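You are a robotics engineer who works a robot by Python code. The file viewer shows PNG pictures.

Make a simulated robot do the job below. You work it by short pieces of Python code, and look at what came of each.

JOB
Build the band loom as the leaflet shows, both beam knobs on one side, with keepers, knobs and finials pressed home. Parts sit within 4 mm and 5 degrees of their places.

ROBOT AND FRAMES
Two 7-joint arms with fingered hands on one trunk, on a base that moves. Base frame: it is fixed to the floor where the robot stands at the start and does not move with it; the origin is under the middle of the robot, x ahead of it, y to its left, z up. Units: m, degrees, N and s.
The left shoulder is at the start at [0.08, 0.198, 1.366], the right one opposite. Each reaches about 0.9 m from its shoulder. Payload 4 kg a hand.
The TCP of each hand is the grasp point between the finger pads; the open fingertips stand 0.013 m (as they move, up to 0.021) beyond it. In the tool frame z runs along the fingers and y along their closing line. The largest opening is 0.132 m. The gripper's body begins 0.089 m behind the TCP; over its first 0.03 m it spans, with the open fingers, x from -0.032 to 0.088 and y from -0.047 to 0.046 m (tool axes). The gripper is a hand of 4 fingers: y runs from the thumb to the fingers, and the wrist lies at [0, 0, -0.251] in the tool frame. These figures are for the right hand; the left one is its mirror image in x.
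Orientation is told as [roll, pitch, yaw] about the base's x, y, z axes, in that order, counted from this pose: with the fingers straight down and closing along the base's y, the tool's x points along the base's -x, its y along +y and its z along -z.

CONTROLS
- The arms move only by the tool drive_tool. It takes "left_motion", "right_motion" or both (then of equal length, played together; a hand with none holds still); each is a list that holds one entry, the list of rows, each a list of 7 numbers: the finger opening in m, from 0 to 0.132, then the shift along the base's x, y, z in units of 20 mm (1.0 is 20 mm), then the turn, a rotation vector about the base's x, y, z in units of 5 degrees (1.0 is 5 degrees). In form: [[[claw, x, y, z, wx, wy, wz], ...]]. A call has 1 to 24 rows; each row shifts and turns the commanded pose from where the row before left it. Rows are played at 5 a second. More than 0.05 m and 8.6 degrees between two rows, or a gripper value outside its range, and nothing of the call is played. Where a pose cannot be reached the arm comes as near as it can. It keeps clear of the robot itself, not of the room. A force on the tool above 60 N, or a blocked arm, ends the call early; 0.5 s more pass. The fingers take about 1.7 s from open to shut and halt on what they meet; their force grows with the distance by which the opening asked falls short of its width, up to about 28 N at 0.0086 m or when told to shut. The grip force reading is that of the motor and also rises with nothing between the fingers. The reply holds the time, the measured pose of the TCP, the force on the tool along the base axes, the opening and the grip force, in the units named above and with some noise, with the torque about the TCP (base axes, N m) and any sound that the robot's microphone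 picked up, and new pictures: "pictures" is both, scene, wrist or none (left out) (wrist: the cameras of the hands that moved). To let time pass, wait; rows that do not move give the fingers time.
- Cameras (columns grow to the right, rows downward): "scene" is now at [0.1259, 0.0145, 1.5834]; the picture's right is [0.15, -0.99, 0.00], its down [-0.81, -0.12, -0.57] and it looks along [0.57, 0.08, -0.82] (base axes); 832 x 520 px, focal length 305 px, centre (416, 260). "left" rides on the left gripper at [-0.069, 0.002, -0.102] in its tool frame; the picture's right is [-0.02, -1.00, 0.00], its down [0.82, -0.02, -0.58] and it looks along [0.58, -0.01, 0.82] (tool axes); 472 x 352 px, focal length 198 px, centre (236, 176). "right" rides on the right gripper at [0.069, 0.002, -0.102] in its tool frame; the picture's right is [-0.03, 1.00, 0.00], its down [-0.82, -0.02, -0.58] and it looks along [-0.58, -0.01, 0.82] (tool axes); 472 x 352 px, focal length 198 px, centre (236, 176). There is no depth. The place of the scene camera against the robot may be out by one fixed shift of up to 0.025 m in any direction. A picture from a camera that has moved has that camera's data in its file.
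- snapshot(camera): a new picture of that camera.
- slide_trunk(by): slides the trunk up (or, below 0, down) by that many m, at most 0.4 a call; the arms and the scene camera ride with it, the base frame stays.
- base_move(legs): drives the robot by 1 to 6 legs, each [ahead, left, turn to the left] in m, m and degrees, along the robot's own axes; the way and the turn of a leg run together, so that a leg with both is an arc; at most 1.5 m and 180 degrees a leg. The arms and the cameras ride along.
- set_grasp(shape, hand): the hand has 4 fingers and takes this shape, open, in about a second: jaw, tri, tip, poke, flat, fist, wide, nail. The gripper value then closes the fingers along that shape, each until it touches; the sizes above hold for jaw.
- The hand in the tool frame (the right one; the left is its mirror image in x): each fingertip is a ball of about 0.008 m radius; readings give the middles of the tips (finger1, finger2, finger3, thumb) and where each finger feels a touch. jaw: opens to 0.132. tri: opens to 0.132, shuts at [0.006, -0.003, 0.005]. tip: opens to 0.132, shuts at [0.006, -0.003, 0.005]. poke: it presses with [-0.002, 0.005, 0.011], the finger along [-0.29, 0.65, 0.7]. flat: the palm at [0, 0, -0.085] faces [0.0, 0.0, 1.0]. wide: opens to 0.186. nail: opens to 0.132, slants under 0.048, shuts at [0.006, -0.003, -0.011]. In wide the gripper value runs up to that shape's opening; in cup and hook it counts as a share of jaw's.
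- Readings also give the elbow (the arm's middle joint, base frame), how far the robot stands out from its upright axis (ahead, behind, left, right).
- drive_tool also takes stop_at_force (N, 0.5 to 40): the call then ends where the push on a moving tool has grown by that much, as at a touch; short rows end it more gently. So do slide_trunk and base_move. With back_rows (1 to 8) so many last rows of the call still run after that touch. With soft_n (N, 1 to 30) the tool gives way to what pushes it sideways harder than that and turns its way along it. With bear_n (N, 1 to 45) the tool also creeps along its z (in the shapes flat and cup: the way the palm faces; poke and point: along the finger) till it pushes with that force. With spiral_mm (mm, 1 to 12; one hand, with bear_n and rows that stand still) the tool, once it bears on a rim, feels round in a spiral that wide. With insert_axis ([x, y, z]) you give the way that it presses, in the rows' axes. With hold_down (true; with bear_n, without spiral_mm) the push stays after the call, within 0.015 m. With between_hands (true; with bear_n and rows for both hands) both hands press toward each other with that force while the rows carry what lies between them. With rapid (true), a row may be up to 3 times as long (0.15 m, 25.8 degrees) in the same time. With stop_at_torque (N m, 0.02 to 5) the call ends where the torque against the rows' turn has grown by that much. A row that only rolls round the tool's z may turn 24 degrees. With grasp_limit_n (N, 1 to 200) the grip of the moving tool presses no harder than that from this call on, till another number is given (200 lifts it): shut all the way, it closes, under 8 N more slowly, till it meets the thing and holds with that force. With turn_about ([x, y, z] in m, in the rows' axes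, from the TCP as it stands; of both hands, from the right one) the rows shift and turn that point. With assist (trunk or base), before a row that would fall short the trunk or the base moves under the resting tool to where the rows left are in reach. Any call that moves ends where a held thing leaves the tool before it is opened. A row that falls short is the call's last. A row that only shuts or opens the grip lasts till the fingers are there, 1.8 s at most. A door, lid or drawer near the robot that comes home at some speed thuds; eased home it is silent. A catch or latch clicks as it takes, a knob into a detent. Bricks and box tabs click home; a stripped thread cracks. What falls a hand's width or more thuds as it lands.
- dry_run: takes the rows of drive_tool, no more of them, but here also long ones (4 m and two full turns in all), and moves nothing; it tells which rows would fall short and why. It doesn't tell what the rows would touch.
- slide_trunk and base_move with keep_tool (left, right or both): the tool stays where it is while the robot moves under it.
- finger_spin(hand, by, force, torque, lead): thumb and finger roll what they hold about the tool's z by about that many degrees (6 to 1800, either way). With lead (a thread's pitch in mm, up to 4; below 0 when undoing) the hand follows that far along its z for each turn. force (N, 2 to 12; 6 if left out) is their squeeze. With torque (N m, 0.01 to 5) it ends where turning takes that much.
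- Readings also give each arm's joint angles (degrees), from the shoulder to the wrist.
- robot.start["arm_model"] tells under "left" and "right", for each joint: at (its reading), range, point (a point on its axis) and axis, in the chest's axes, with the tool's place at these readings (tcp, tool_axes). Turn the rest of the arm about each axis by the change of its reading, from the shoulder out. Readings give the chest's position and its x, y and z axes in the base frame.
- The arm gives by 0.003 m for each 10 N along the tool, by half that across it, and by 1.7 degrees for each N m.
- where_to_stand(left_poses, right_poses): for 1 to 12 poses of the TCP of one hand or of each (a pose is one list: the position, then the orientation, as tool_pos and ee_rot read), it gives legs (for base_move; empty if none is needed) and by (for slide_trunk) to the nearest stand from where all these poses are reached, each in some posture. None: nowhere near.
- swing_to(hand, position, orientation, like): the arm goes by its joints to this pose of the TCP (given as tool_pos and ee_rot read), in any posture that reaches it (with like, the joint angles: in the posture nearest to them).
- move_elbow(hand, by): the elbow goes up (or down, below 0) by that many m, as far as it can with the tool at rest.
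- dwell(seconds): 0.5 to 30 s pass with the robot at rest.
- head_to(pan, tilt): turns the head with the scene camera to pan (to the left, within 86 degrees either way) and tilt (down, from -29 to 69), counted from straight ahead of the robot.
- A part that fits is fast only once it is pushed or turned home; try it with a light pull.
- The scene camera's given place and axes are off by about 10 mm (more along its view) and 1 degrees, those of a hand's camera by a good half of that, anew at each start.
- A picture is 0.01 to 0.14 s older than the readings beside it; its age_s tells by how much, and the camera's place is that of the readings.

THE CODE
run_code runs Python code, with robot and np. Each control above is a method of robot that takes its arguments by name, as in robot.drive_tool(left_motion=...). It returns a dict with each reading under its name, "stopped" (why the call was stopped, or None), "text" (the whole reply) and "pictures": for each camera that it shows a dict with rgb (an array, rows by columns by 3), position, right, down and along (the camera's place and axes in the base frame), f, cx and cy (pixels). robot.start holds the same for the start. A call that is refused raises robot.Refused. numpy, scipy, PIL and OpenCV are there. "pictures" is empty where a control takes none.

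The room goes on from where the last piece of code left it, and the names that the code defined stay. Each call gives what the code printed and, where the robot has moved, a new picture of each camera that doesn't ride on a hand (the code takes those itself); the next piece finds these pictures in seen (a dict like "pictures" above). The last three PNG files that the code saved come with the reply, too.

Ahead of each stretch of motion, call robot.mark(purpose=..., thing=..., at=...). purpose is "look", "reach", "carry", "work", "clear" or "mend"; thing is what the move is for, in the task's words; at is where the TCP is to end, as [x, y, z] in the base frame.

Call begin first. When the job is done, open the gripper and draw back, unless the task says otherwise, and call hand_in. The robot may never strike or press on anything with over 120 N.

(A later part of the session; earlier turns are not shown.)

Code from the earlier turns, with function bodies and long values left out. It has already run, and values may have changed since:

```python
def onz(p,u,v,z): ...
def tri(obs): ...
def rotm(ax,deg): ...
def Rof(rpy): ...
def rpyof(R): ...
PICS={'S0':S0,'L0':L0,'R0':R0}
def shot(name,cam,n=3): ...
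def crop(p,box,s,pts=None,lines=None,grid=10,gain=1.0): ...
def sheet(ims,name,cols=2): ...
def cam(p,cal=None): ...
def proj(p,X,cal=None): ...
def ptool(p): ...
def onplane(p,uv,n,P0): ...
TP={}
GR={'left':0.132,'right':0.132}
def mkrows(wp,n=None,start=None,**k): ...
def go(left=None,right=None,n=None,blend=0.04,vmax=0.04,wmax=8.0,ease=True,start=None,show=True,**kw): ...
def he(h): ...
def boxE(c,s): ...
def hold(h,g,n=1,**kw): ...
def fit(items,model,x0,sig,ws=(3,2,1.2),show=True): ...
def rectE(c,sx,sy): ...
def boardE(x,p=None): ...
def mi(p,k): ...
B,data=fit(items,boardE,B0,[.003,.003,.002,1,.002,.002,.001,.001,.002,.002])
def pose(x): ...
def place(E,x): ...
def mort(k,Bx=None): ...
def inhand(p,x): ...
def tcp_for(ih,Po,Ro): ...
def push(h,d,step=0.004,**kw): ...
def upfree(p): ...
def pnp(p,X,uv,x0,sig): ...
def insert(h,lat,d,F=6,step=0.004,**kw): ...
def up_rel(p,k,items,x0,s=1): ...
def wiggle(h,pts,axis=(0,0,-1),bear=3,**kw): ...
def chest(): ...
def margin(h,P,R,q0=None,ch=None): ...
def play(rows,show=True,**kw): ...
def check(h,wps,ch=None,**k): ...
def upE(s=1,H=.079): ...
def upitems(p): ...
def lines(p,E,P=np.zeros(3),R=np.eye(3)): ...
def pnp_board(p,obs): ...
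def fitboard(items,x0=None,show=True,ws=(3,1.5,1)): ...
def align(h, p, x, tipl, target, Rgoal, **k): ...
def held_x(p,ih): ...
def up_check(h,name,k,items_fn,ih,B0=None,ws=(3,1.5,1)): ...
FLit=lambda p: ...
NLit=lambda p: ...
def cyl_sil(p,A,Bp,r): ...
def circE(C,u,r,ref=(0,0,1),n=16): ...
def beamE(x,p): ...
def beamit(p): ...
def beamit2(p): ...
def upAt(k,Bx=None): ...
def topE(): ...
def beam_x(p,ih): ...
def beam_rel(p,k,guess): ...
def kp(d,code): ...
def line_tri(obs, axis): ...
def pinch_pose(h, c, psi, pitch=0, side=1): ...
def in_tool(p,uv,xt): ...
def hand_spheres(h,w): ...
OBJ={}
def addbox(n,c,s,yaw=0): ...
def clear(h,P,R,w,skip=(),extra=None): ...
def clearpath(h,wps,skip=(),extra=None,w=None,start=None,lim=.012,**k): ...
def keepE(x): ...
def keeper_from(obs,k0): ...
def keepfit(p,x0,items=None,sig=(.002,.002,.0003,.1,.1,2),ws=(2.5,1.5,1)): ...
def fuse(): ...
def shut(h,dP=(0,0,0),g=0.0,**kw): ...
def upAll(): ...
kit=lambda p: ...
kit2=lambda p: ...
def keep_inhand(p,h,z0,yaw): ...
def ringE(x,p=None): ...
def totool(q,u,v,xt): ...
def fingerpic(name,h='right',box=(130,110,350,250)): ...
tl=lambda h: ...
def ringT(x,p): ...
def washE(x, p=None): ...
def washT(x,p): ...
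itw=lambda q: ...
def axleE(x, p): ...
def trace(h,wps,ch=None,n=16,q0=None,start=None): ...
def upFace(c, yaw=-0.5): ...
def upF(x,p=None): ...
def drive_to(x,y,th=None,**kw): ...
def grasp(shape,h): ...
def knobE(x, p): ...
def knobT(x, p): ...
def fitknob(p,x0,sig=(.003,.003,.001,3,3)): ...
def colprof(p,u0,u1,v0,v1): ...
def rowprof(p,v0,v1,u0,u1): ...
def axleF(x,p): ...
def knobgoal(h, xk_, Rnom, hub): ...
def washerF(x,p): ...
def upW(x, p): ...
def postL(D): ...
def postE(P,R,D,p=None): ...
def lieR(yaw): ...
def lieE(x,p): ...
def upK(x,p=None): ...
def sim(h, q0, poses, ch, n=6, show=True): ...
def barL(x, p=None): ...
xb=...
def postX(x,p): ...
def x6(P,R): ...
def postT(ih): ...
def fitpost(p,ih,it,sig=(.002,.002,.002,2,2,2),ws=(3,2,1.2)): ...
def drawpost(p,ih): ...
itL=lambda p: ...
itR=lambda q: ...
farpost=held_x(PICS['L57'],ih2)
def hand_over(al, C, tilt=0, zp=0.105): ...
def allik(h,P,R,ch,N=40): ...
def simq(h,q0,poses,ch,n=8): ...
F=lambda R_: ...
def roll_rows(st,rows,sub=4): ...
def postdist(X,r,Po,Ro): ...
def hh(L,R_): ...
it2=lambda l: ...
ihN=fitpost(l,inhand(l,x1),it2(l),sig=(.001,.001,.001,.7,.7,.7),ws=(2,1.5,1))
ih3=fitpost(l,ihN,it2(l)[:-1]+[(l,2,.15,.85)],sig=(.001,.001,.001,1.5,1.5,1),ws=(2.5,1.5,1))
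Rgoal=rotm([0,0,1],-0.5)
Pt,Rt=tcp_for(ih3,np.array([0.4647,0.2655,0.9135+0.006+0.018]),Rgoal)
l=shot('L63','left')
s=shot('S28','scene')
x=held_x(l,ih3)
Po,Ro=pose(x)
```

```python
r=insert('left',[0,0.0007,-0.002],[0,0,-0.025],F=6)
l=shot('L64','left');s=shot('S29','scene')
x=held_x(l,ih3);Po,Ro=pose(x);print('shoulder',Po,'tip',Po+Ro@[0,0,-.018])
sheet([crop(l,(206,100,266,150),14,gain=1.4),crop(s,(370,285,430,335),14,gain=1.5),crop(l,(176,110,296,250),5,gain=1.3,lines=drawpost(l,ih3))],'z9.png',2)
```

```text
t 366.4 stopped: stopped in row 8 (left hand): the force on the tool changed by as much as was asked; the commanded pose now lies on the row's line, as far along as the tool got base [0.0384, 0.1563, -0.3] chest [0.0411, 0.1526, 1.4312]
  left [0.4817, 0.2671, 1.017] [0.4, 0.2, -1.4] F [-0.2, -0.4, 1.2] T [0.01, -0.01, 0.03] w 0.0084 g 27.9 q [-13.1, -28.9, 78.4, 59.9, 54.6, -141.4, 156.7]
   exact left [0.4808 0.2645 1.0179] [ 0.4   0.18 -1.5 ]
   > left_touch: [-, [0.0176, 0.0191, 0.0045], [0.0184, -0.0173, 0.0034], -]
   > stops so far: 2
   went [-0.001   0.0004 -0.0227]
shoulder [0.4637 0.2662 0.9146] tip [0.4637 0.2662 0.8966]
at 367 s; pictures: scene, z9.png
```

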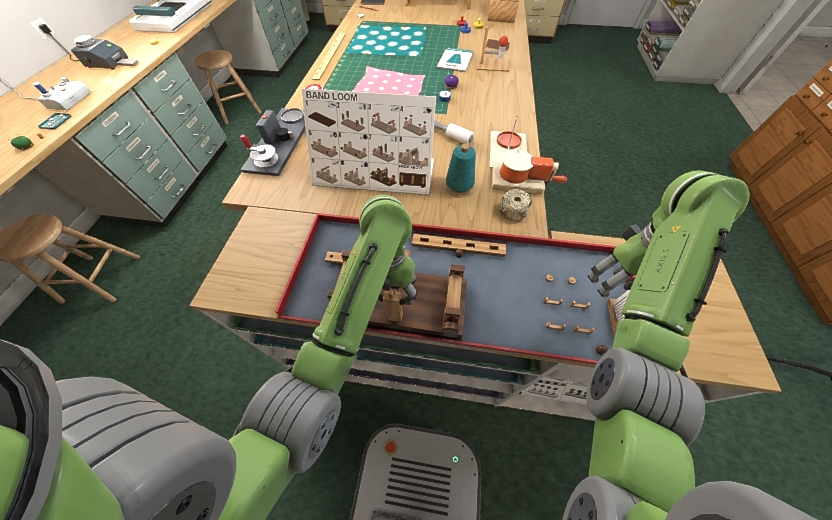

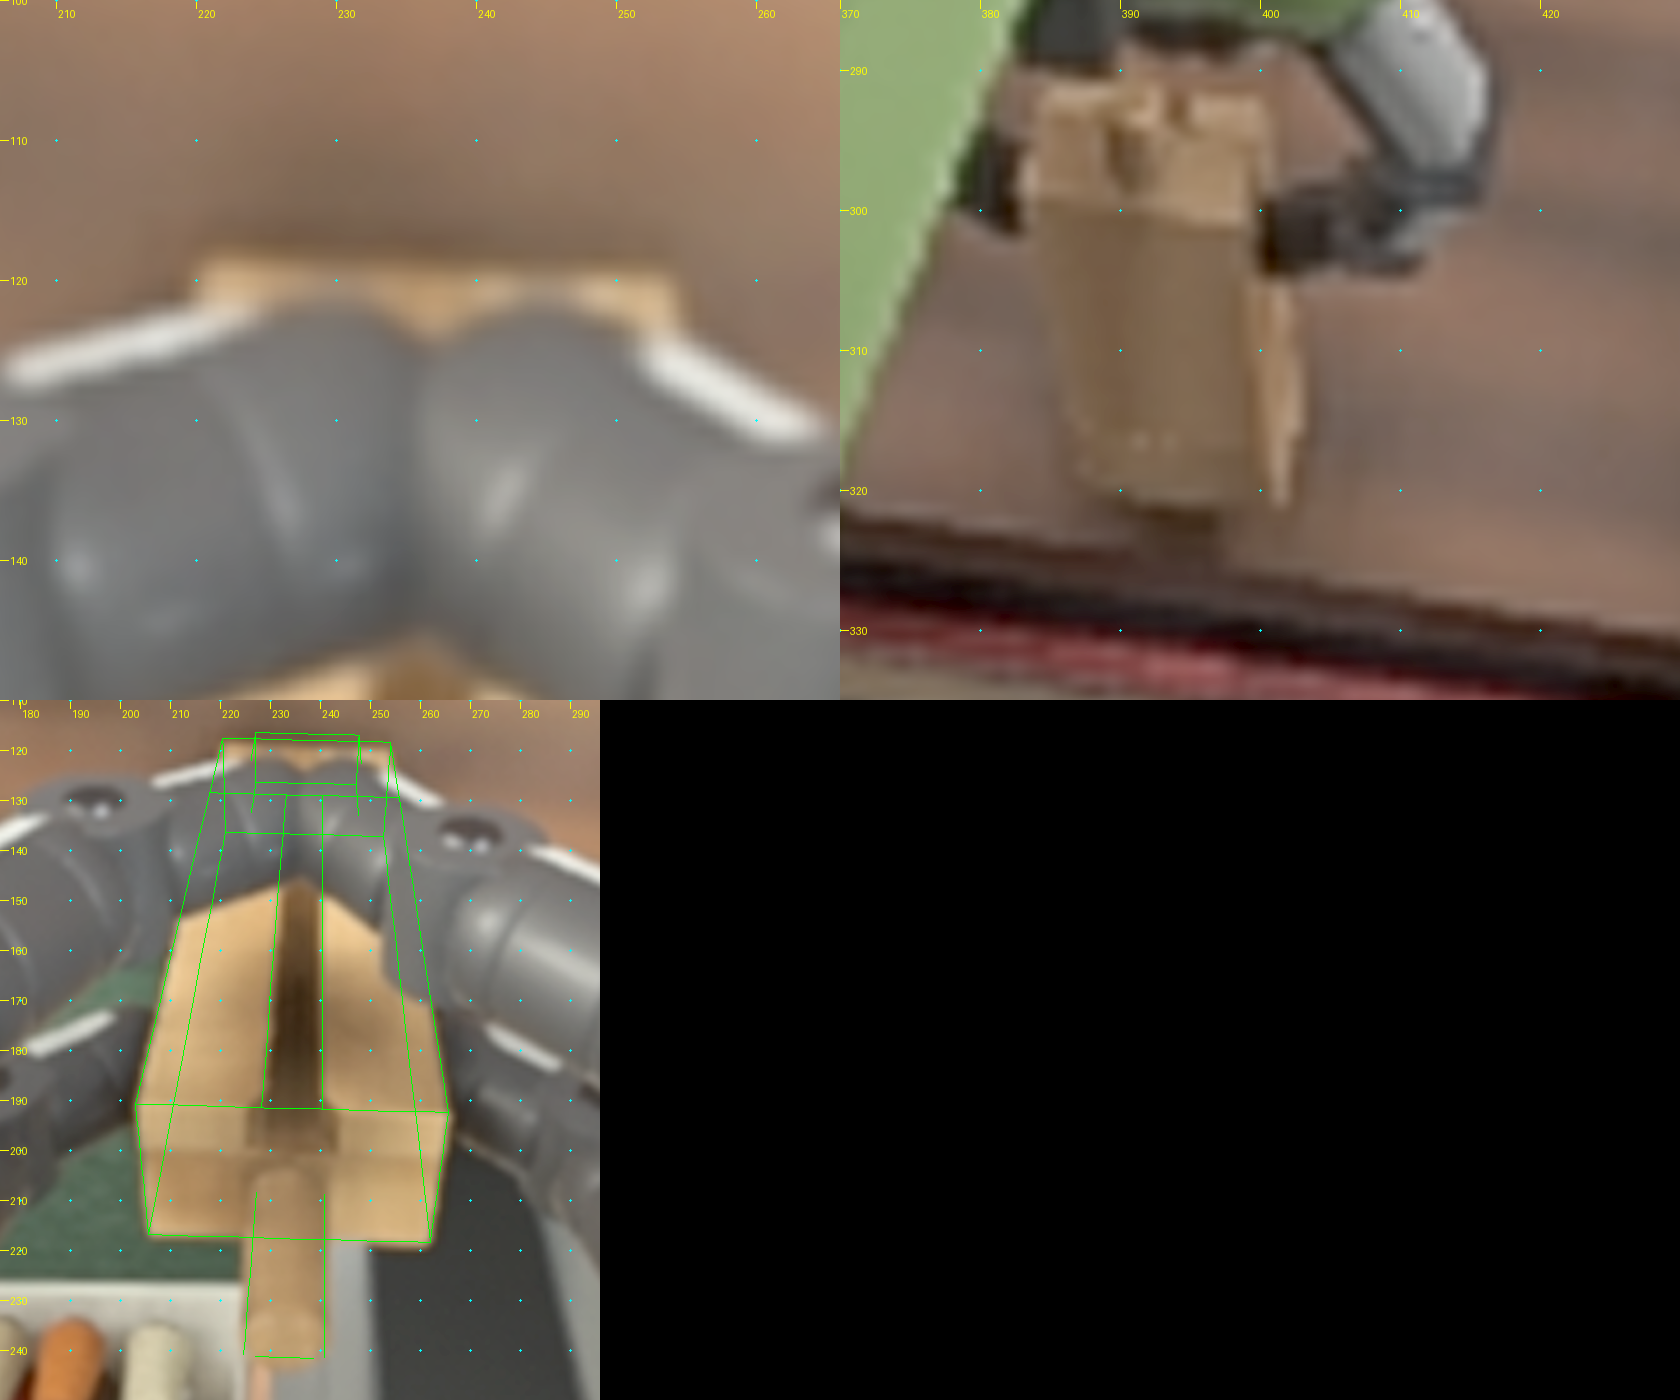

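```python
nearpost=held_x(PICS['L64'],ih3)
addbox('postN',[0.4635,0.2665,0.9743],[0.022,0.036,0.1215]);addbox('pinN',[0.4595,0.2665,1.047],[0.009,0.009,0.024])
sheet([crop(PICS[k],(0,0,472,352),2,grid=0) for k in('L48','L49','L50','L51')],'a1.png',2)
crop(PICS['R87'],(120,0,260,140),7).save('a2.png')
for k in('L48','L49','L50','L51','L52'): print(k,ptool(PICS[k])[0],rpyof(ptool(PICS[k])[1]))
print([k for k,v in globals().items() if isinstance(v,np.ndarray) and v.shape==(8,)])
```

```text
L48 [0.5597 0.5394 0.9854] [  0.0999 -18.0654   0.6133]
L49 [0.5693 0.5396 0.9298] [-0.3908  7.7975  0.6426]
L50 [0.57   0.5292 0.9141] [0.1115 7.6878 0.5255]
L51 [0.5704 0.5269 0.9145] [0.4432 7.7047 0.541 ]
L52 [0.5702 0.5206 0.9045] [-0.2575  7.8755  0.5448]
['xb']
at 367 s; pictures: a1.png, a2.png
```

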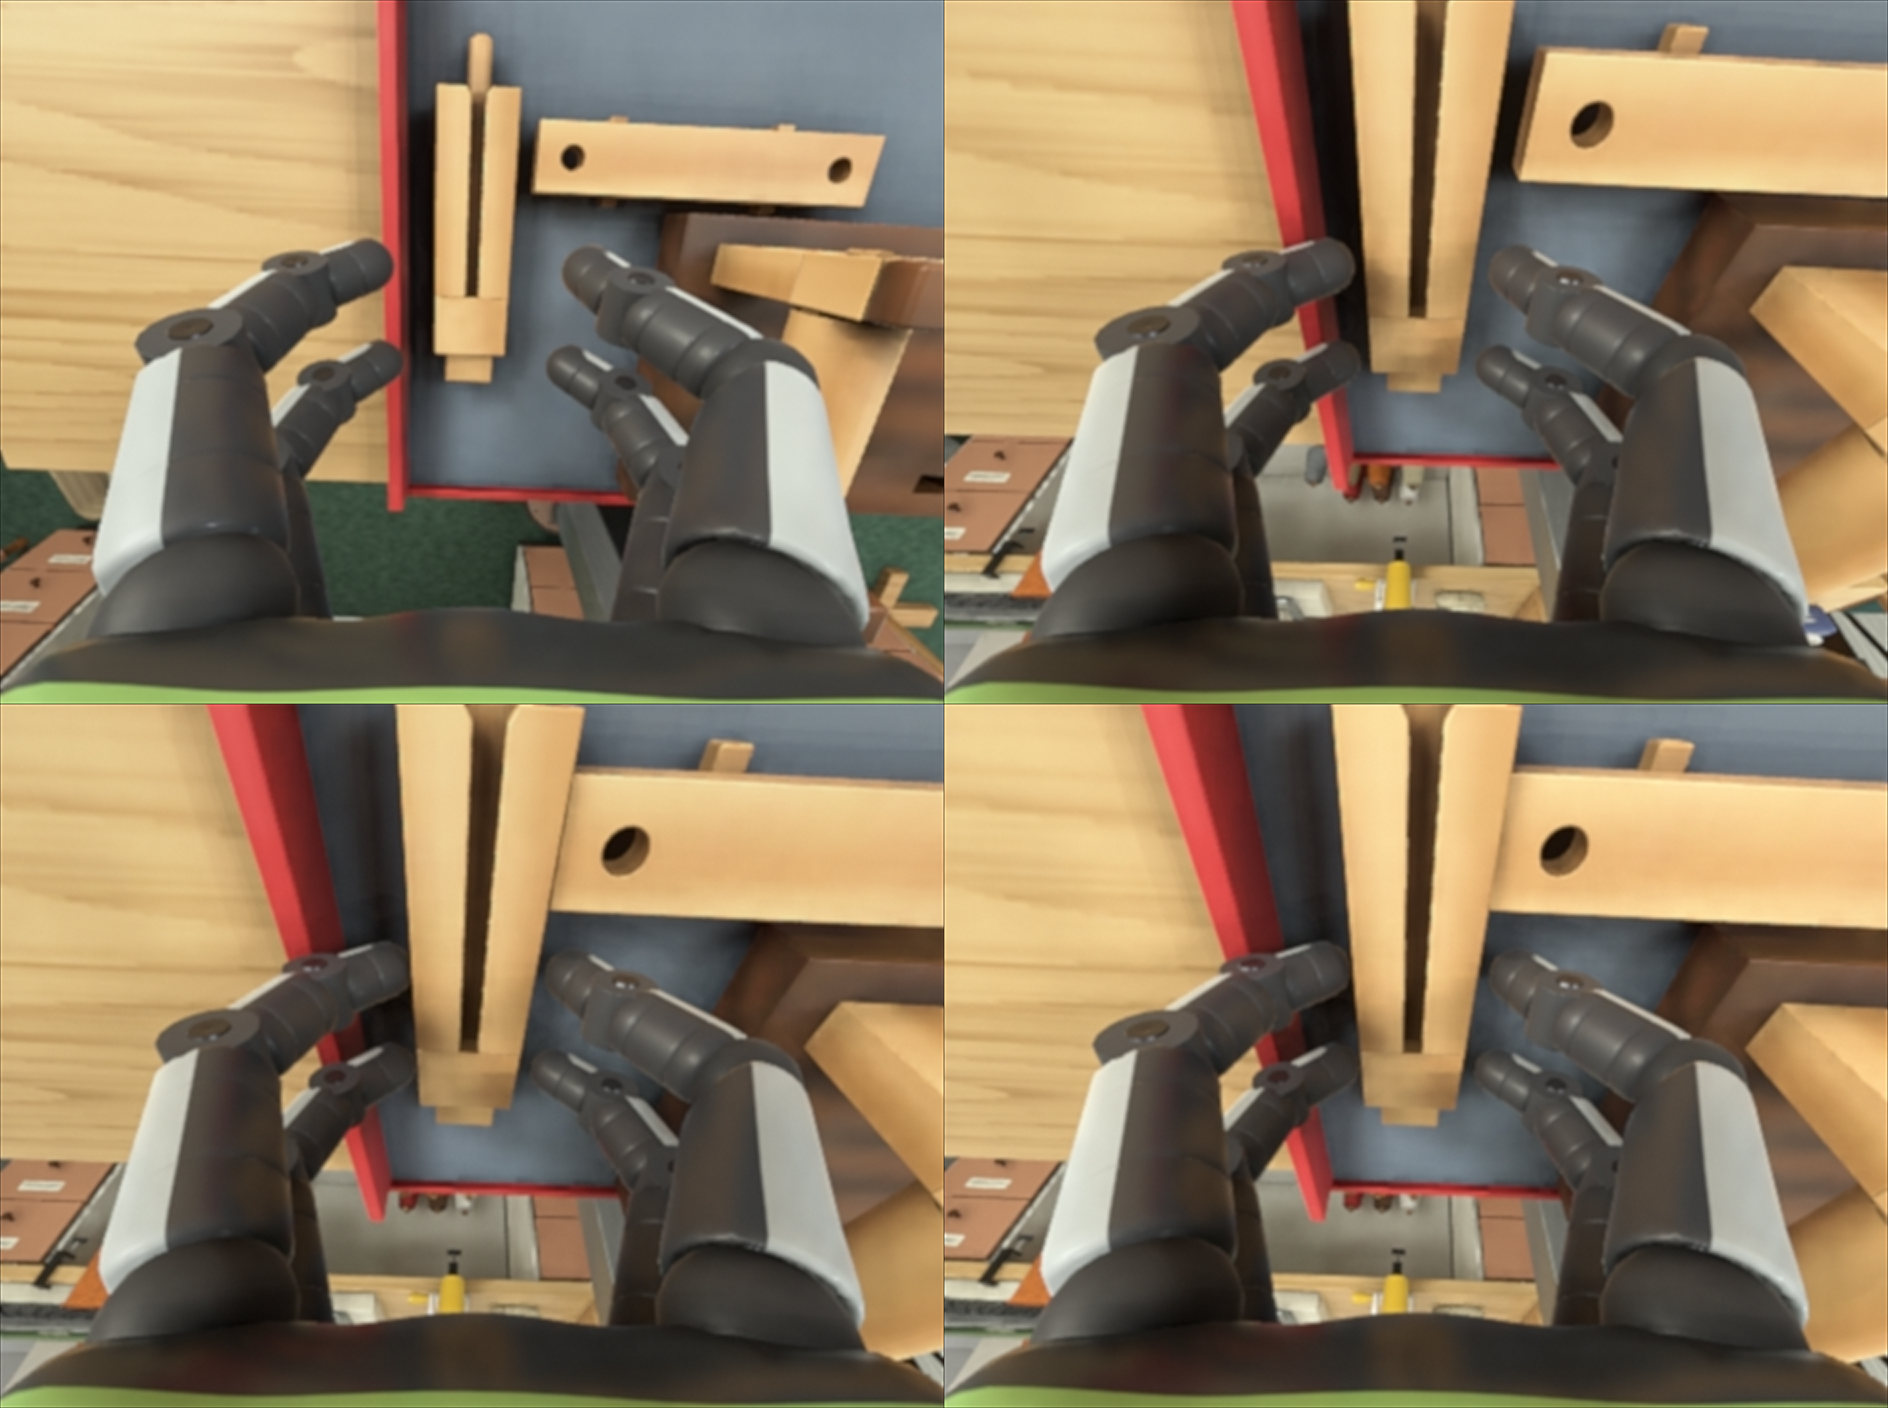

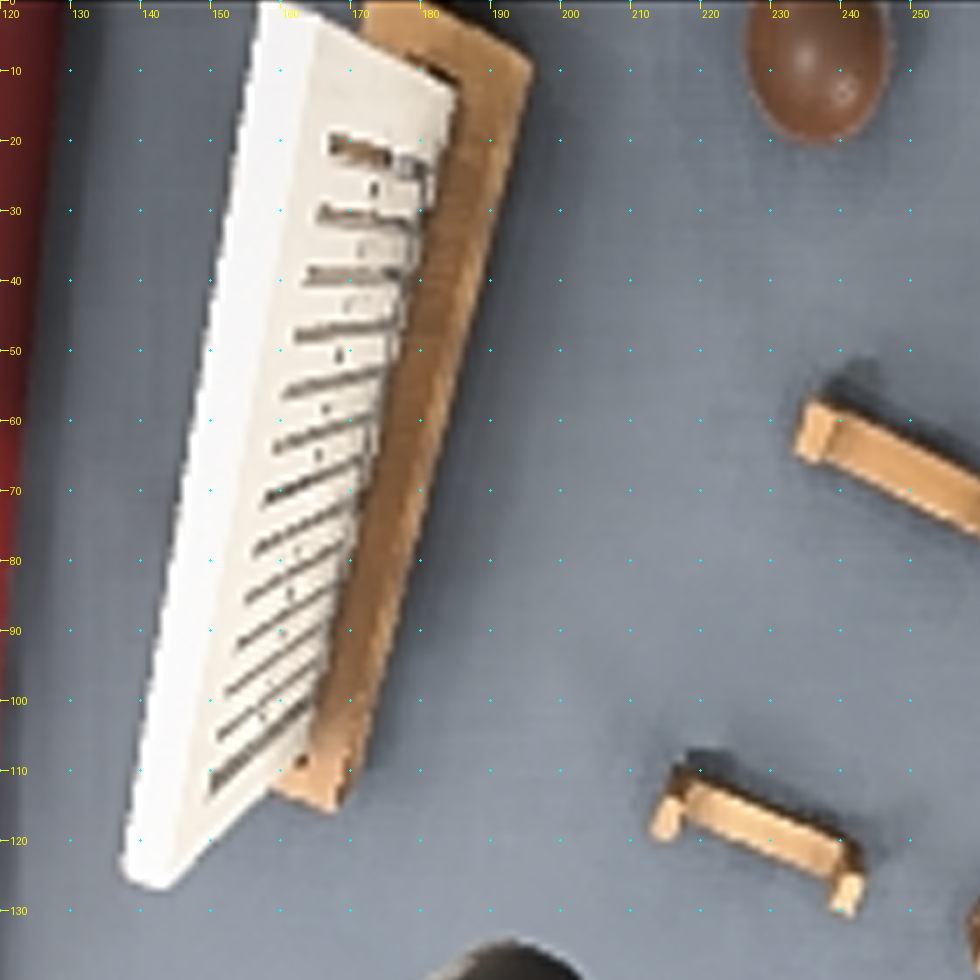

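```python
print('xb',xb)
p=PICS['L48'];p9=PICS['L49'];p2=PICS['L52']
sheet([crop(p,(255,45,455,125),8,gain=1.5),crop(p9,(270,0,470,110),8,gain=1.5)],'a3.png',1)
ims=[]
C=np.array([.541,-.302,.93])
for k in ('L41','L42','R26','R29','S20','S27'):
    pp=PICS[k];E=boxE(OBJ['heddle'][0],OBJ['heddle'][1]*2);uv=proj(pp,np.array(E).reshape(-1,3));c=(uv.min(0)+uv.max(0))/2;r_=max(np.ptp(uv,axis=0))/2+8
    print(k,cam(pp)[0],c,r_);ims.append(crop(pp,(c[0]-r_,c[1]-r_,c[0]+r_,c[1]+r_),600/(2*r_),lines=lines(pp,E)))
sheet(ims,'a4.png',3)
```

```text
xb [0.6233 0.4354 0.906  0.0555 0.1565 0.0304 0.1239 0.0051]
L41 [ 0.5968 -0.3278  1.0488] [373.1432 101.1555] 143.61165337362885
L42 [ 0.5979 -0.33    1.0114] [451.9126 137.7303] 220.96529275583597
R26 [ 0.4645 -0.2109  1.0711] [103.2806 156.3567] 90.3527928130768
R29 [ 0.363  -0.2814  1.0683] [256.2969 237.8705] 69.47277722915119
S20 [0.2409 0.3424 1.5963] [733.6773 346.9583] 38.51518237426305
S27 [0.1707 0.1637 1.6499] [627.1327 316.4104] 34.833028218764554
at 367 s; pictures: a3.png, a4.png
```

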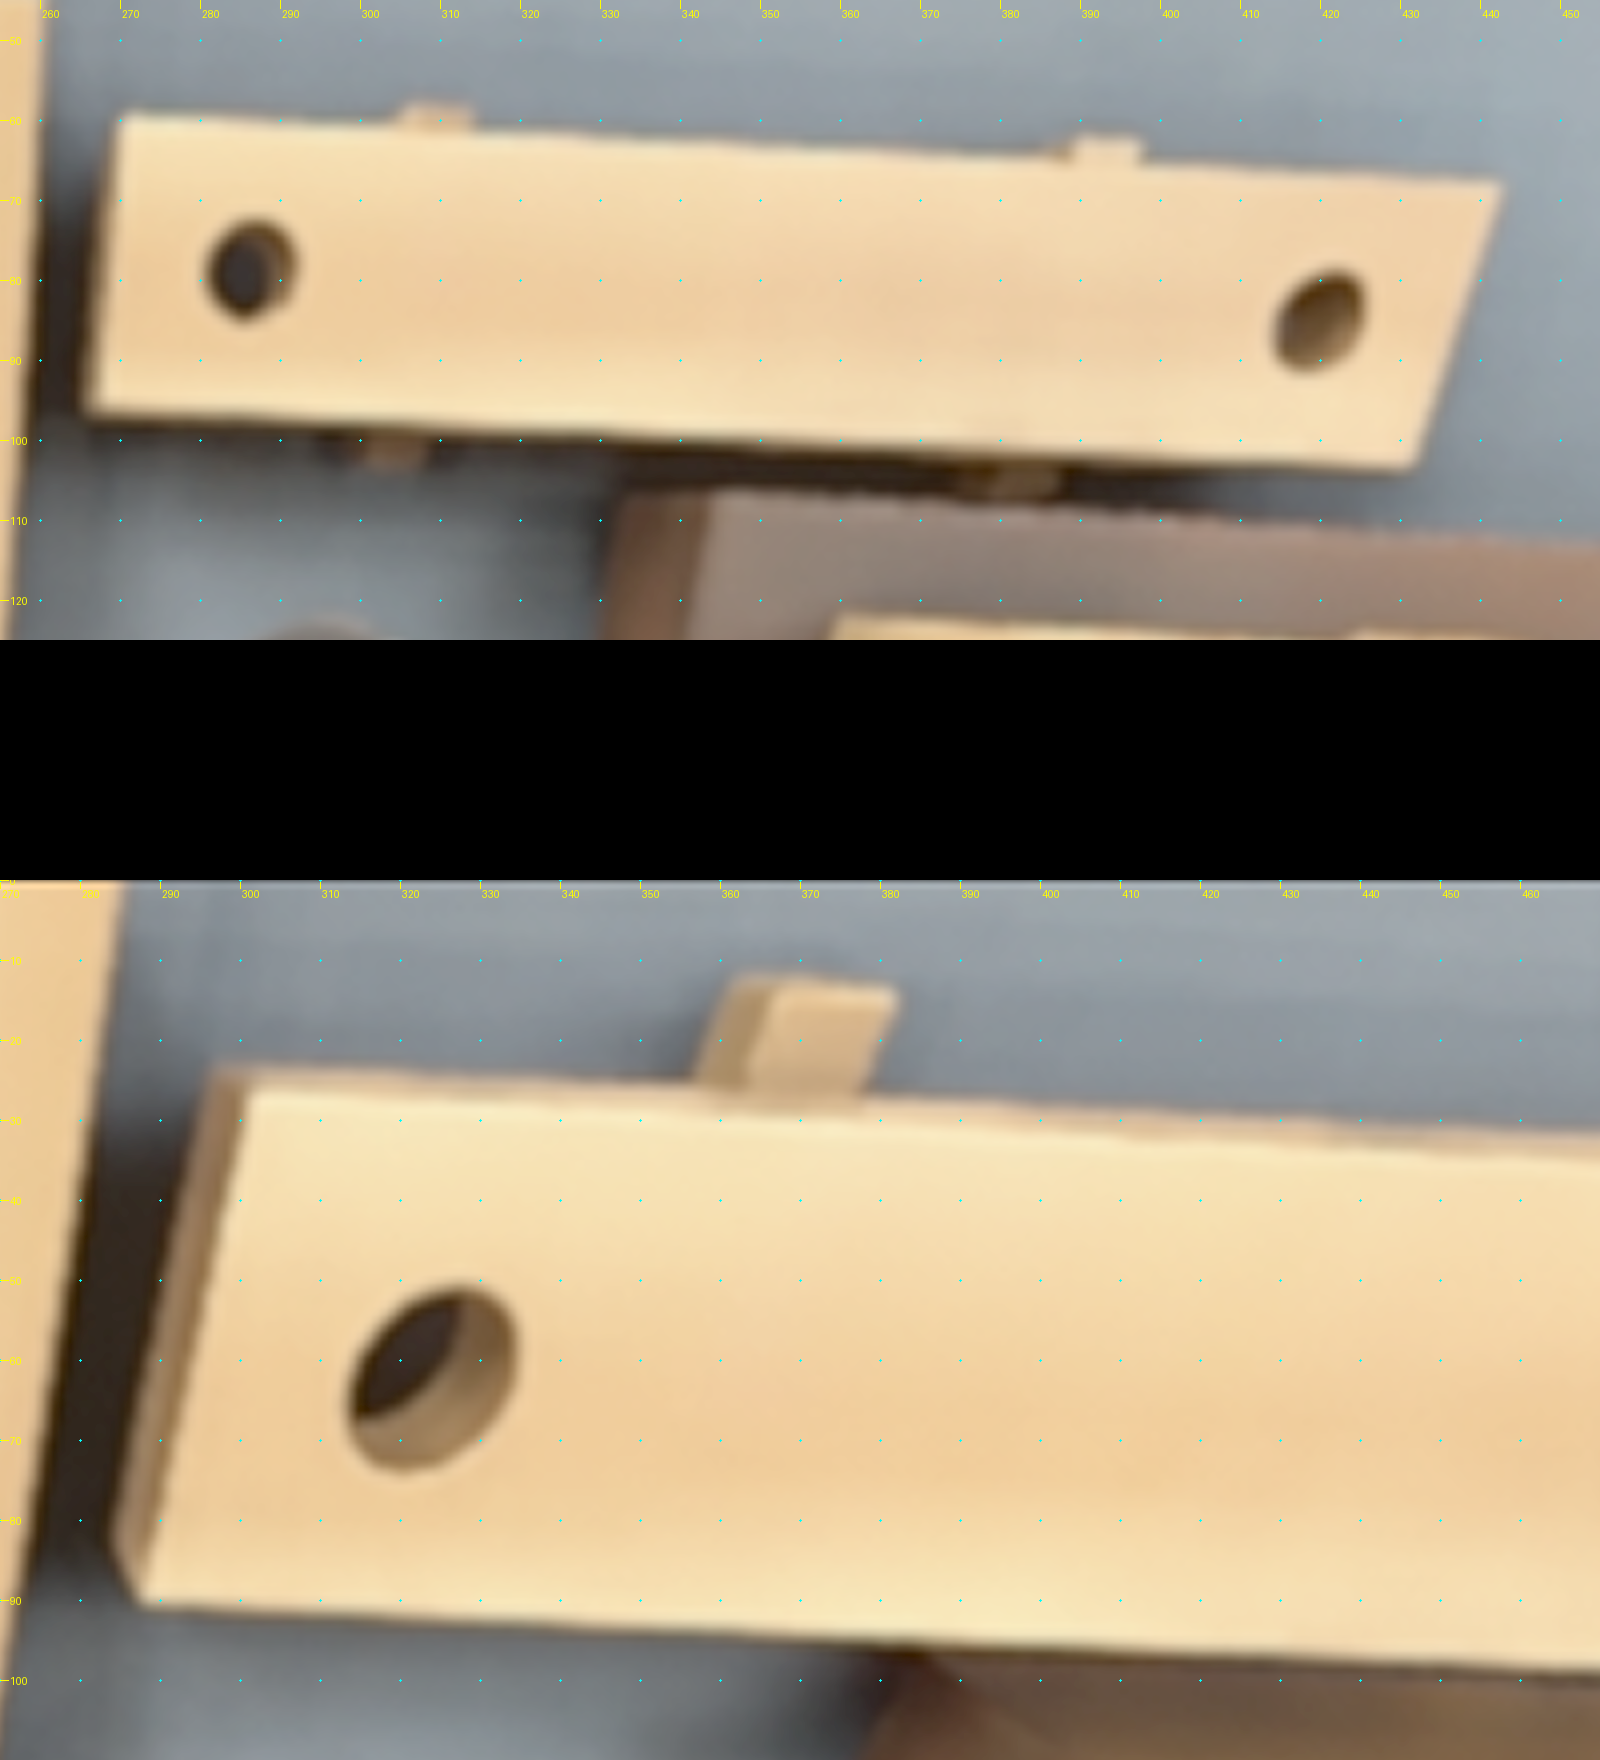

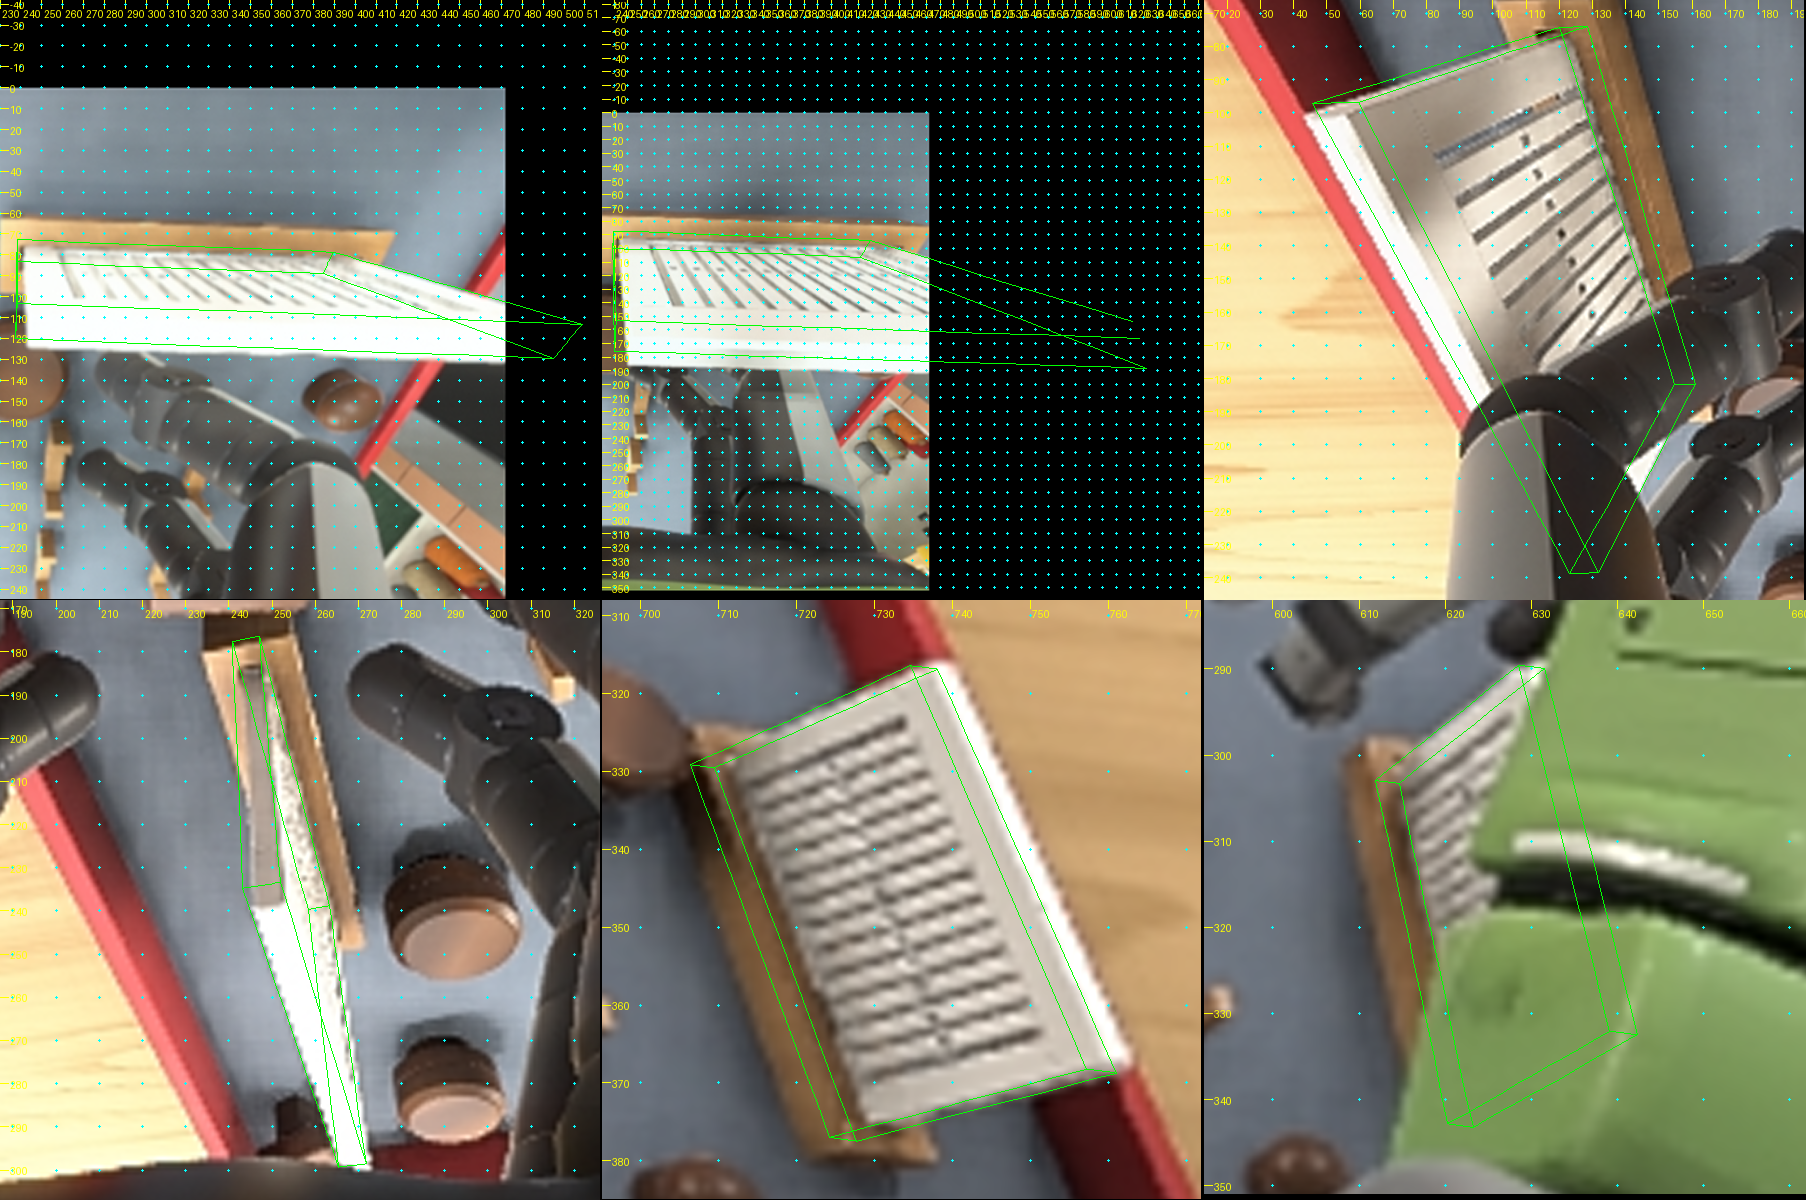

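```python
print('prong',tri([(p,314.3,58.3),(p9,382.5,13.3)]),tri([(p,305.2,57.8),(p9,367,12.8)]))
for z in(.898,.902,.906): print(z,onz(p,300,103.5,z),onz(p,308,103.5,z),onz(p,389,62.3,z),onz(p,398,62.6,z),onz(p9,382.5,13.3,z),onz(p9,367,12.8,z))
print('board corner',onz(p,344,106.3,.9135))
print('bar bottom',onplane(p9,[[296,23.8],[283.8,82.5]],[0,1,0],onz(p9,301,26.3,.906)),onz(p9,301,26.3,.906),onz(p9,287.6,90.6,.906))
def hedE(P,R,D):
    # origin: middle of the top face; x along, y across, z up. D=(length, thickness, height)
    a,b,h=D[0]/2,D[1]/2,D[2]
    E=[([-a,b,0],[a,b,0]),([-a,-b,0],[a,-b,0]),([-a,-b,0],[-a,b,0]),([a,-b,0],[a,b,0]),
       ([-a,b,0],[-a,b,-h]),([-a,-b,0],[-a,-b,-h]),([a,b,0],[a,b,-h]),([a,-b,0],[a,-b,-h]),
       ([-a,b,-h],[a,b,-h]),([-a,-b,-h],[a,-b,-h]),([-a,-b,-h],[-a,b,-h]),([a,-b,-h],[a,b,-h])]
    return [(R@np.array(u,float)+P,R@np.array(v,float)+P) for u,v in E]
hm=lambda x,p:hedE(np.array(x[:3]),rotm([0,0,1],x[3])@rotm([1,0,0],x[6]),[x[4],x[5],.08])
g=PICS
it=[(g['R87'],0,.1,.9),(g['R87'],1,.1,.9),(g['R87'],3),(g['R87'],6,.1,.7),(g['R87'],4,.1,.7),
    (g['R26'],1,.03,.4),(g['R26'],0,.03,.4),(g['R26'],2),(g['R26'],4,.05,.7),(g['R26'],5,.05,.7),
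    (g['R29'],1,.05,.9),(g['R29'],2),(g['R29'],5,.05,.7),(g['L41'],0,.3,.95),(g['L41'],7,.05,.7),(g['L41'],5,.35,.75)]
xh,dd=fit(it,hm,[.541,-.302,.971,0,.108,.006,0],[.003,.003,.004,1,.003,.001,1],ws=(4,2.5,1.5))
ims=[]
for k in ('L41','R87','R26','R29','S20','L42'):
    pp=PICS[k];E=hm(xh,pp);uv=proj(pp,np.array(E).reshape(-1,3));c=(uv.min(0)+uv.max(0))/2;r_=max(np.ptp(uv,axis=0))/2+8
    ims.append(crop(pp,(c[0]-r_,c[1]-r_,c[0]+r_,c[1]+r_),640/(2*r_),lines=lines(pp,E),grid=0))
sheet(ims,'a5.png',3)
```

```text
prong (array([0.644 , 0.4704, 0.8948]), [0.0004, 0.0004]) (array([0.6438, 0.4793, 0.8962]), [0.0006, 0.0006])
0.898 [0.6031 0.4794 0.898 ] [0.6035 0.4715 0.898 ] [0.6428 0.4018 0.898 ] [0.643  0.3934 0.898 ] [0.6443 0.4719 0.898 ] [0.6442 0.4796 0.898 ]
0.902 [0.6029 0.4806 0.902 ] [0.6033 0.4728 0.902 ] [0.6418 0.4045 0.902 ] [0.642  0.3962 0.902 ] [0.6445 0.4742 0.902 ] [0.6444 0.4816 0.902 ]
0.906 [0.6027 0.4818 0.906 ] [0.603  0.4742 0.906 ] [0.6408 0.4072 0.906 ] [0.641  0.3991 0.906 ] [0.6447 0.4764 0.906 ] [0.6446 0.4836 0.906 ]
board corner [0.6017 0.4434 0.9135]
bar bottom [[0.6381 0.5127 0.8949]
 [0.6086 0.5127 0.8939]] [0.6383 0.5127 0.906 ] [0.608  0.5124 0.906 ]
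fit [ 0.5406 -0.3012  0.9705  0.2943  0.1076  0.0061 -1.0294] 
 sd [0.0001 0.0001 0.0001 0.1182 0.0001 0.0001 0.2144] 
 res [(0, -0.47), (1, -0.22), (3, 0.23), (6, 0.36), (4, -0.54), (1, 0.24), (0, -0.03), (2, -0.89), (4, 0.21), (5, 0.26), (1, -0.17), (2, 0.87), (5, 0.83), (0, 0.37), (7, 0.13), (5, 0.3)]
at 367 s; pictures: a5.png
```

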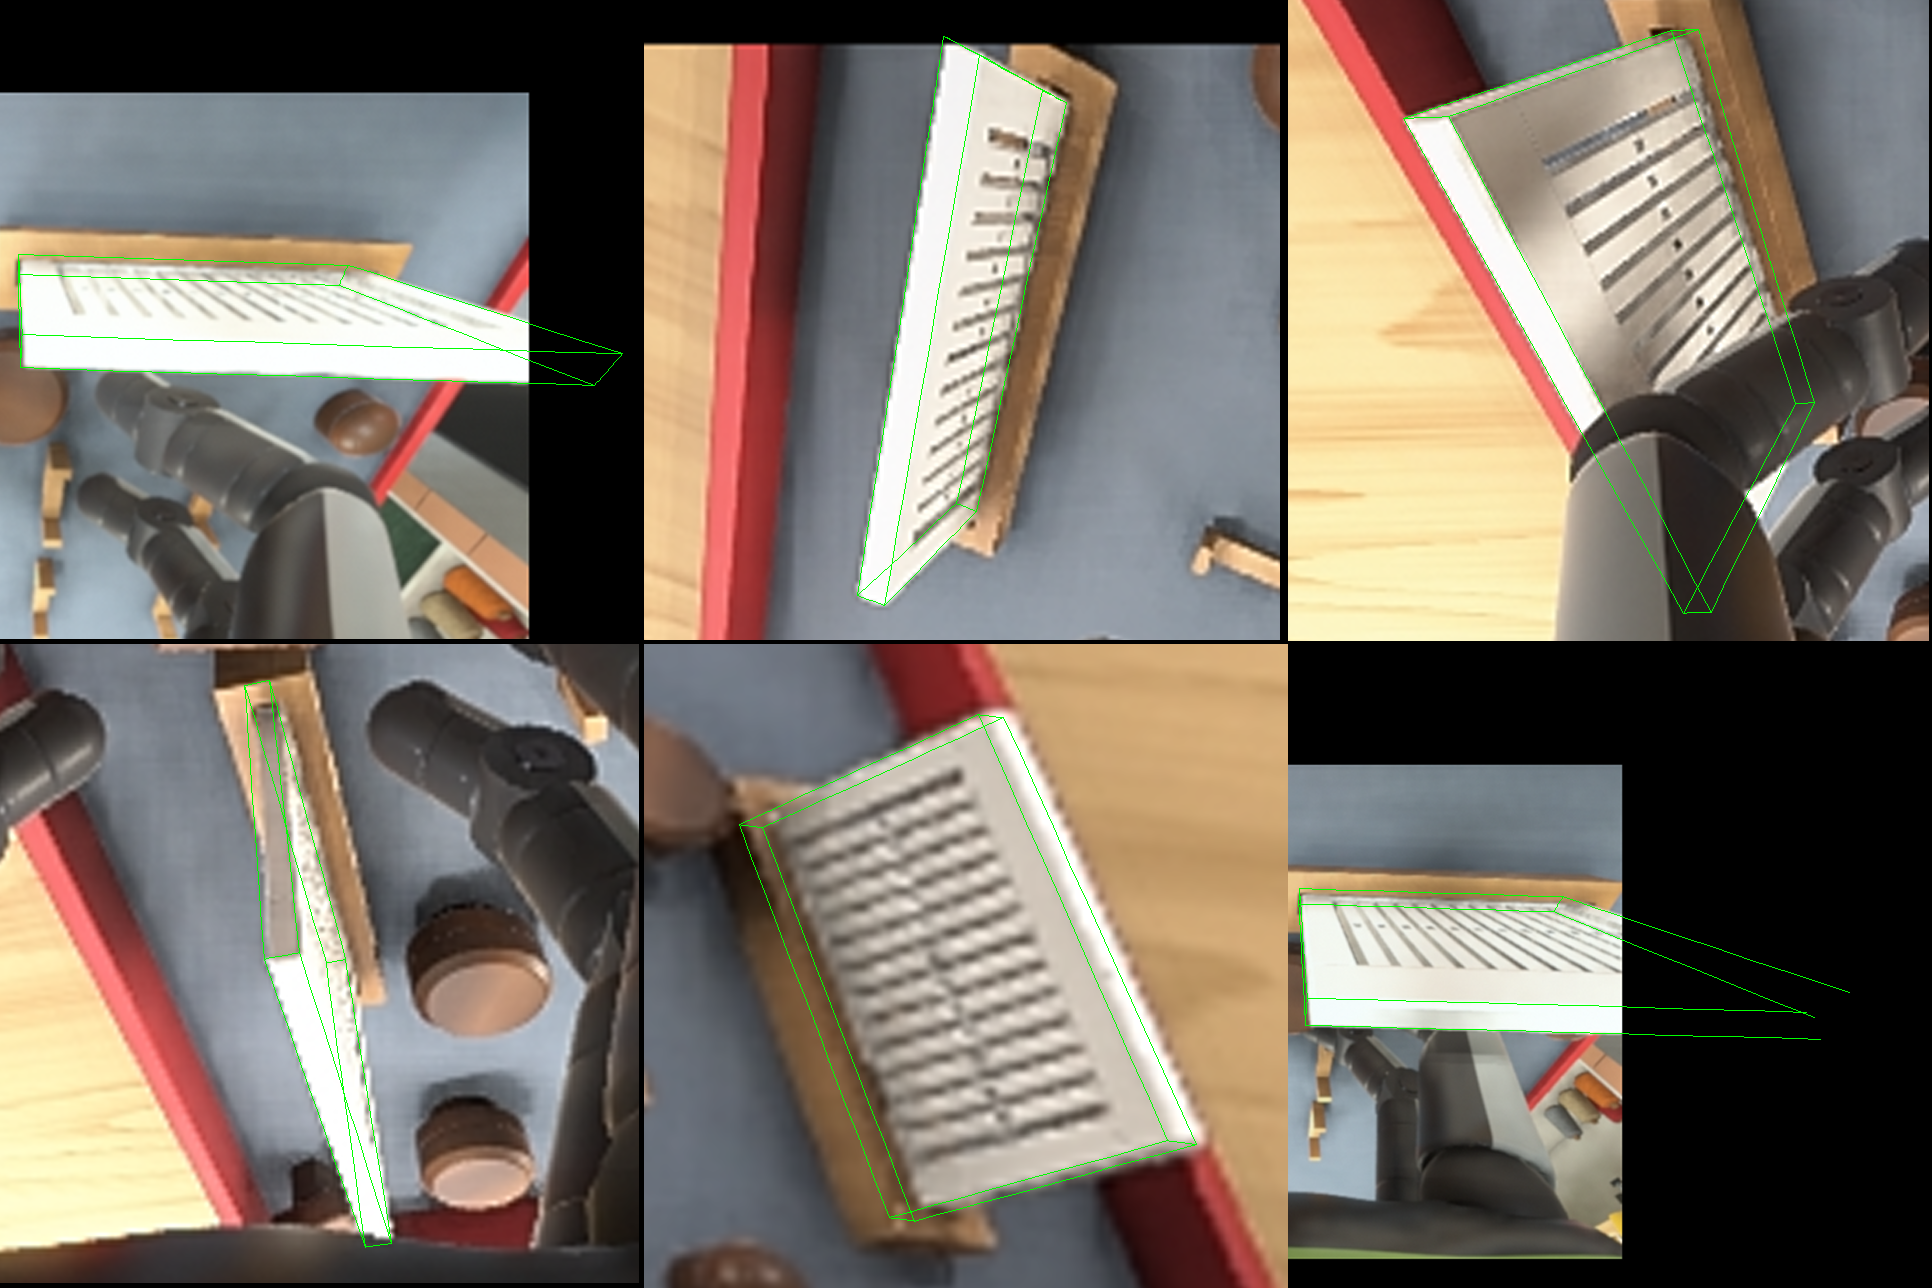

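```python
fuse()
addbox('heddle',[.5406,-.3012,.929],[.108,.0061,.083]);addbox('bar',[.6233,.427,.9002],[.0304,.1565,.0117])
addbox('prong',[.6235,.475,.8925],[.041,.009,.011])
P0,R0=TP['left']
GR['left']=0.03
wl=[(P0+[0,0,.002],None,0.056),(P0+[0.006,0,.04],None,0.064),(np.array([0.505,0.272,1.092]),Rof([0,-4,-6]),0.064),(np.array([0.58,0.42,1.08]),Rof([0,0,-60]),0.056),(np.array([0.6235,0.477,1.0]),Rof([0,0,-90]),0.05),(np.array([0.6235,0.477,0.95]),Rof([0,0,-90]),0.05)]
Rh=Rof([0,0,0.3]);Ph=np.array([.5406,-.3012,.9635])
wr=[(Ph+[0,0.004,.06],Rh,0.036),(Ph,Rh,0.03)]
rows=mkrows({'left':wl,'right':wr},blend=.03);print(len(rows['left']),np.round(rows['left'][:5],3))
d=robot.dry_run(left_motion=F(rows['left']),right_motion=F(rows['right']));print(d['text'])
clearpath('left',wl,w=.056,lim=.03,blend=.03);clearpath('right',wr,lim=.03,blend=.03)
print(clear('left',np.array([.6235,.477,.9055]),Rof([0,0,-90]),.044))
```

```text
17 [[ 0.039  0.     0.     0.033  0.     0.     0.   ]
 [ 0.054  0.028  0.     0.225  0.     0.     0.   ]
 [ 0.063  0.285  0.024  1.524  0.     0.     0.   ]
 [ 0.064  0.808  0.424  1.602 -0.12  -0.734 -0.798]
 [ 0.063  0.55   0.827  0.245  0.036 -0.006 -1.477]]
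every row is in reach
left fingertips at the last pose, as now bent (base frame): [[0.63, 0.459, 0.944], [0.648, 0.495, 0.945], [0.603, 0.495, 0.945], [0.621, 0.458, 0.945]]
right fingertips at the last pose, as now bent (base frame): [[0.521, -0.273, 0.959], [0.557, -0.273, 0.959], [0.557, -0.331, 0.959], [0.521, -0.331, 0.959]]
clearance left {'board': 27.6, 'upFL': 17.7, 'beamL': 24.0, 'kpFL': 11.3, 'postN': 9.8, 'pinN': 23.0}
clearance right {'heddle': 11.7}
{'floor': np.float64(0.005499999999999974), 'farrim': np.float64(0.08995096444858143), 'nearrim': np.float64(0.14039562754288637), 'leftrim': np.float64(0.07071509364381068), 'rightrim': np.float64(0.7481908854303588), 'board': np.float64(0.007719104837623619), 'upNL': np.float64(0.09313149298917857), 'upNR': np.float64(0.2792095289234217), 'upFL': np.float64(0.02036364814933727), 'upFR': np.float64(0.24131853163934178), 'beamL': np.float64(0.023262794204451553), 'axleL': np.float64(0.11016624028891041), 'rack': np.float64(0.1785744001611372), 'heddle': np.float64(0.6833113727283858), 'hstand': np.float64(0.6824192643589468), 'bar': np.float64(0.0065999999999999375), 'leaflet': np.float64(0.23190486691868156), 'cone': np.float64(0.3686049794869491), 'ball': np.float64(0.42879762643563235), 'beamR': np.float64(0.24687146419264192), 'axleR': np.float64(0.2979341586785557), 'fin2': np.float64(0.6490970496135413), 'kpNL': np.float64(0.10093108303287758), 'kpNR': np.float64(0.2785448058347867), 'kpFL': np.float64(0.015345397099520111), 'kpFR': np.float64(0.24055789667176083), 'washR': np.float64(0.28940528254992715), 'washL': np.float64(0.11012393854148092), 'cradle': np.float64(0.5761182993355077), 'knobR': np.float64(0.2886662678824336), 'knobL': np.float64(0.11126984958288286), 'disc': np.float64(0.5209350789919547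), 'postF': np.float64(0.10315989773086262), 'pinF': np.float64(0.11795267057116127), 'postN': np.float64(0.1696278946291484), 'pinN': np.float64(0.18705142907906655), 'prong': np.float64(0.007124483462254201)}
at 369 s; pictures: scene
```

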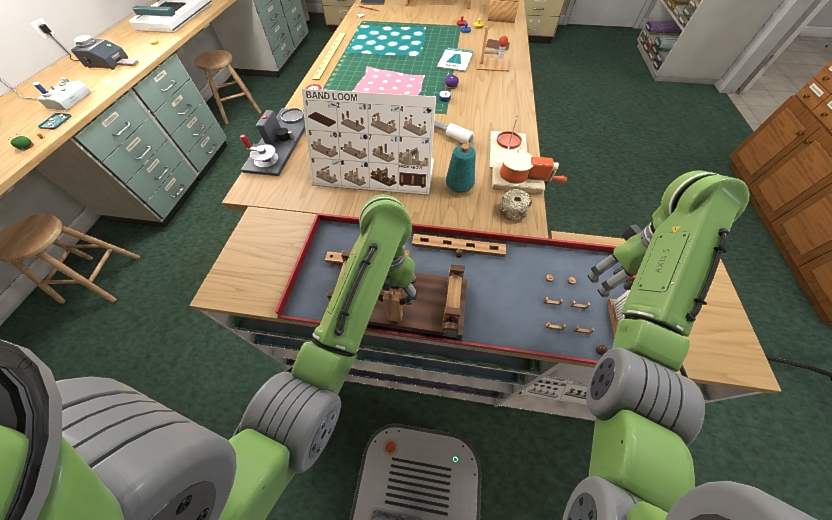

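```python
GR['left']=0.06
wl2=[(P0+[0.004,0,.04],None,0.064)]+wl[2:]
rl=[[0.06,0,0,0,0,0,0]]*4+mkrows({'left':wl2},blend=.03)['left']
rr=mkrows({'right':wr},n=len(rl),blend=.03)['right'];print(len(rl),np.round(rl[3:8],3))
robot.mark(purpose='reach',thing='heddle',at=[float(v) for v in Ph])
r=play({'left':rl,'right':rr})
l=shot('L65','left');q=shot('R88','right');s=shot('S30','scene')
xb2=xb.copy();xb2[1]=.427
sheet([crop(l,(0,0,472,352),2,lines=lines(l,barL(xb2))+lines(l,boardE(B)),grid=0),crop(q,(0,0,472,352),2,lines=lines(q,hm(xh,q)),grid=0)],'h.png')
```

```text
19 [[ 0.06   0.     0.     0.     0.     0.     0.   ]
 [ 0.062  0.111  0.     1.097  0.     0.     0.   ]
 [ 0.064  0.628  0.17   1.842 -0.074 -0.452 -0.491]
 [ 0.063  0.765  0.823  0.666 -0.041 -0.319 -1.278]
 [ 0.062  0.541  1.005 -0.014  0.067  0.103 -1.599]]
t 374.2 stopped: None base [0.0384, 0.1563, -0.3] chest [0.0416, 0.1523, 1.4307]
  left [0.6225, 0.4783, 0.9486] [-0.1, 0.2, -90.0] F [0.3, -0.2, -0.3] T [0.02, -0.04, 0.04] w 0.0501 g 0.1 q [14.6, 23.4, 20.4, 56.8, 43.6, -124.9, 29.4]
  right [0.5399, -0.3011, 0.965] [-0.2, 0.2, 0.3] F [0.3, -0.4, -0.3] T [0.0, 0.01, 0.0] w 0.0291 g 0.0 q [31.0, 11.7, 38.4, 52.5, 133.7, 128.5, 12.2]
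   exact left [0.6224 0.4777 0.9489] [  0.08   0.18 -89.99]
   exact right [ 0.5405 -0.3006  0.9652] [-0.27  0.18  0.4 ]
   > stops so far: 2
at 374 s; pictures: scene, h.png
```

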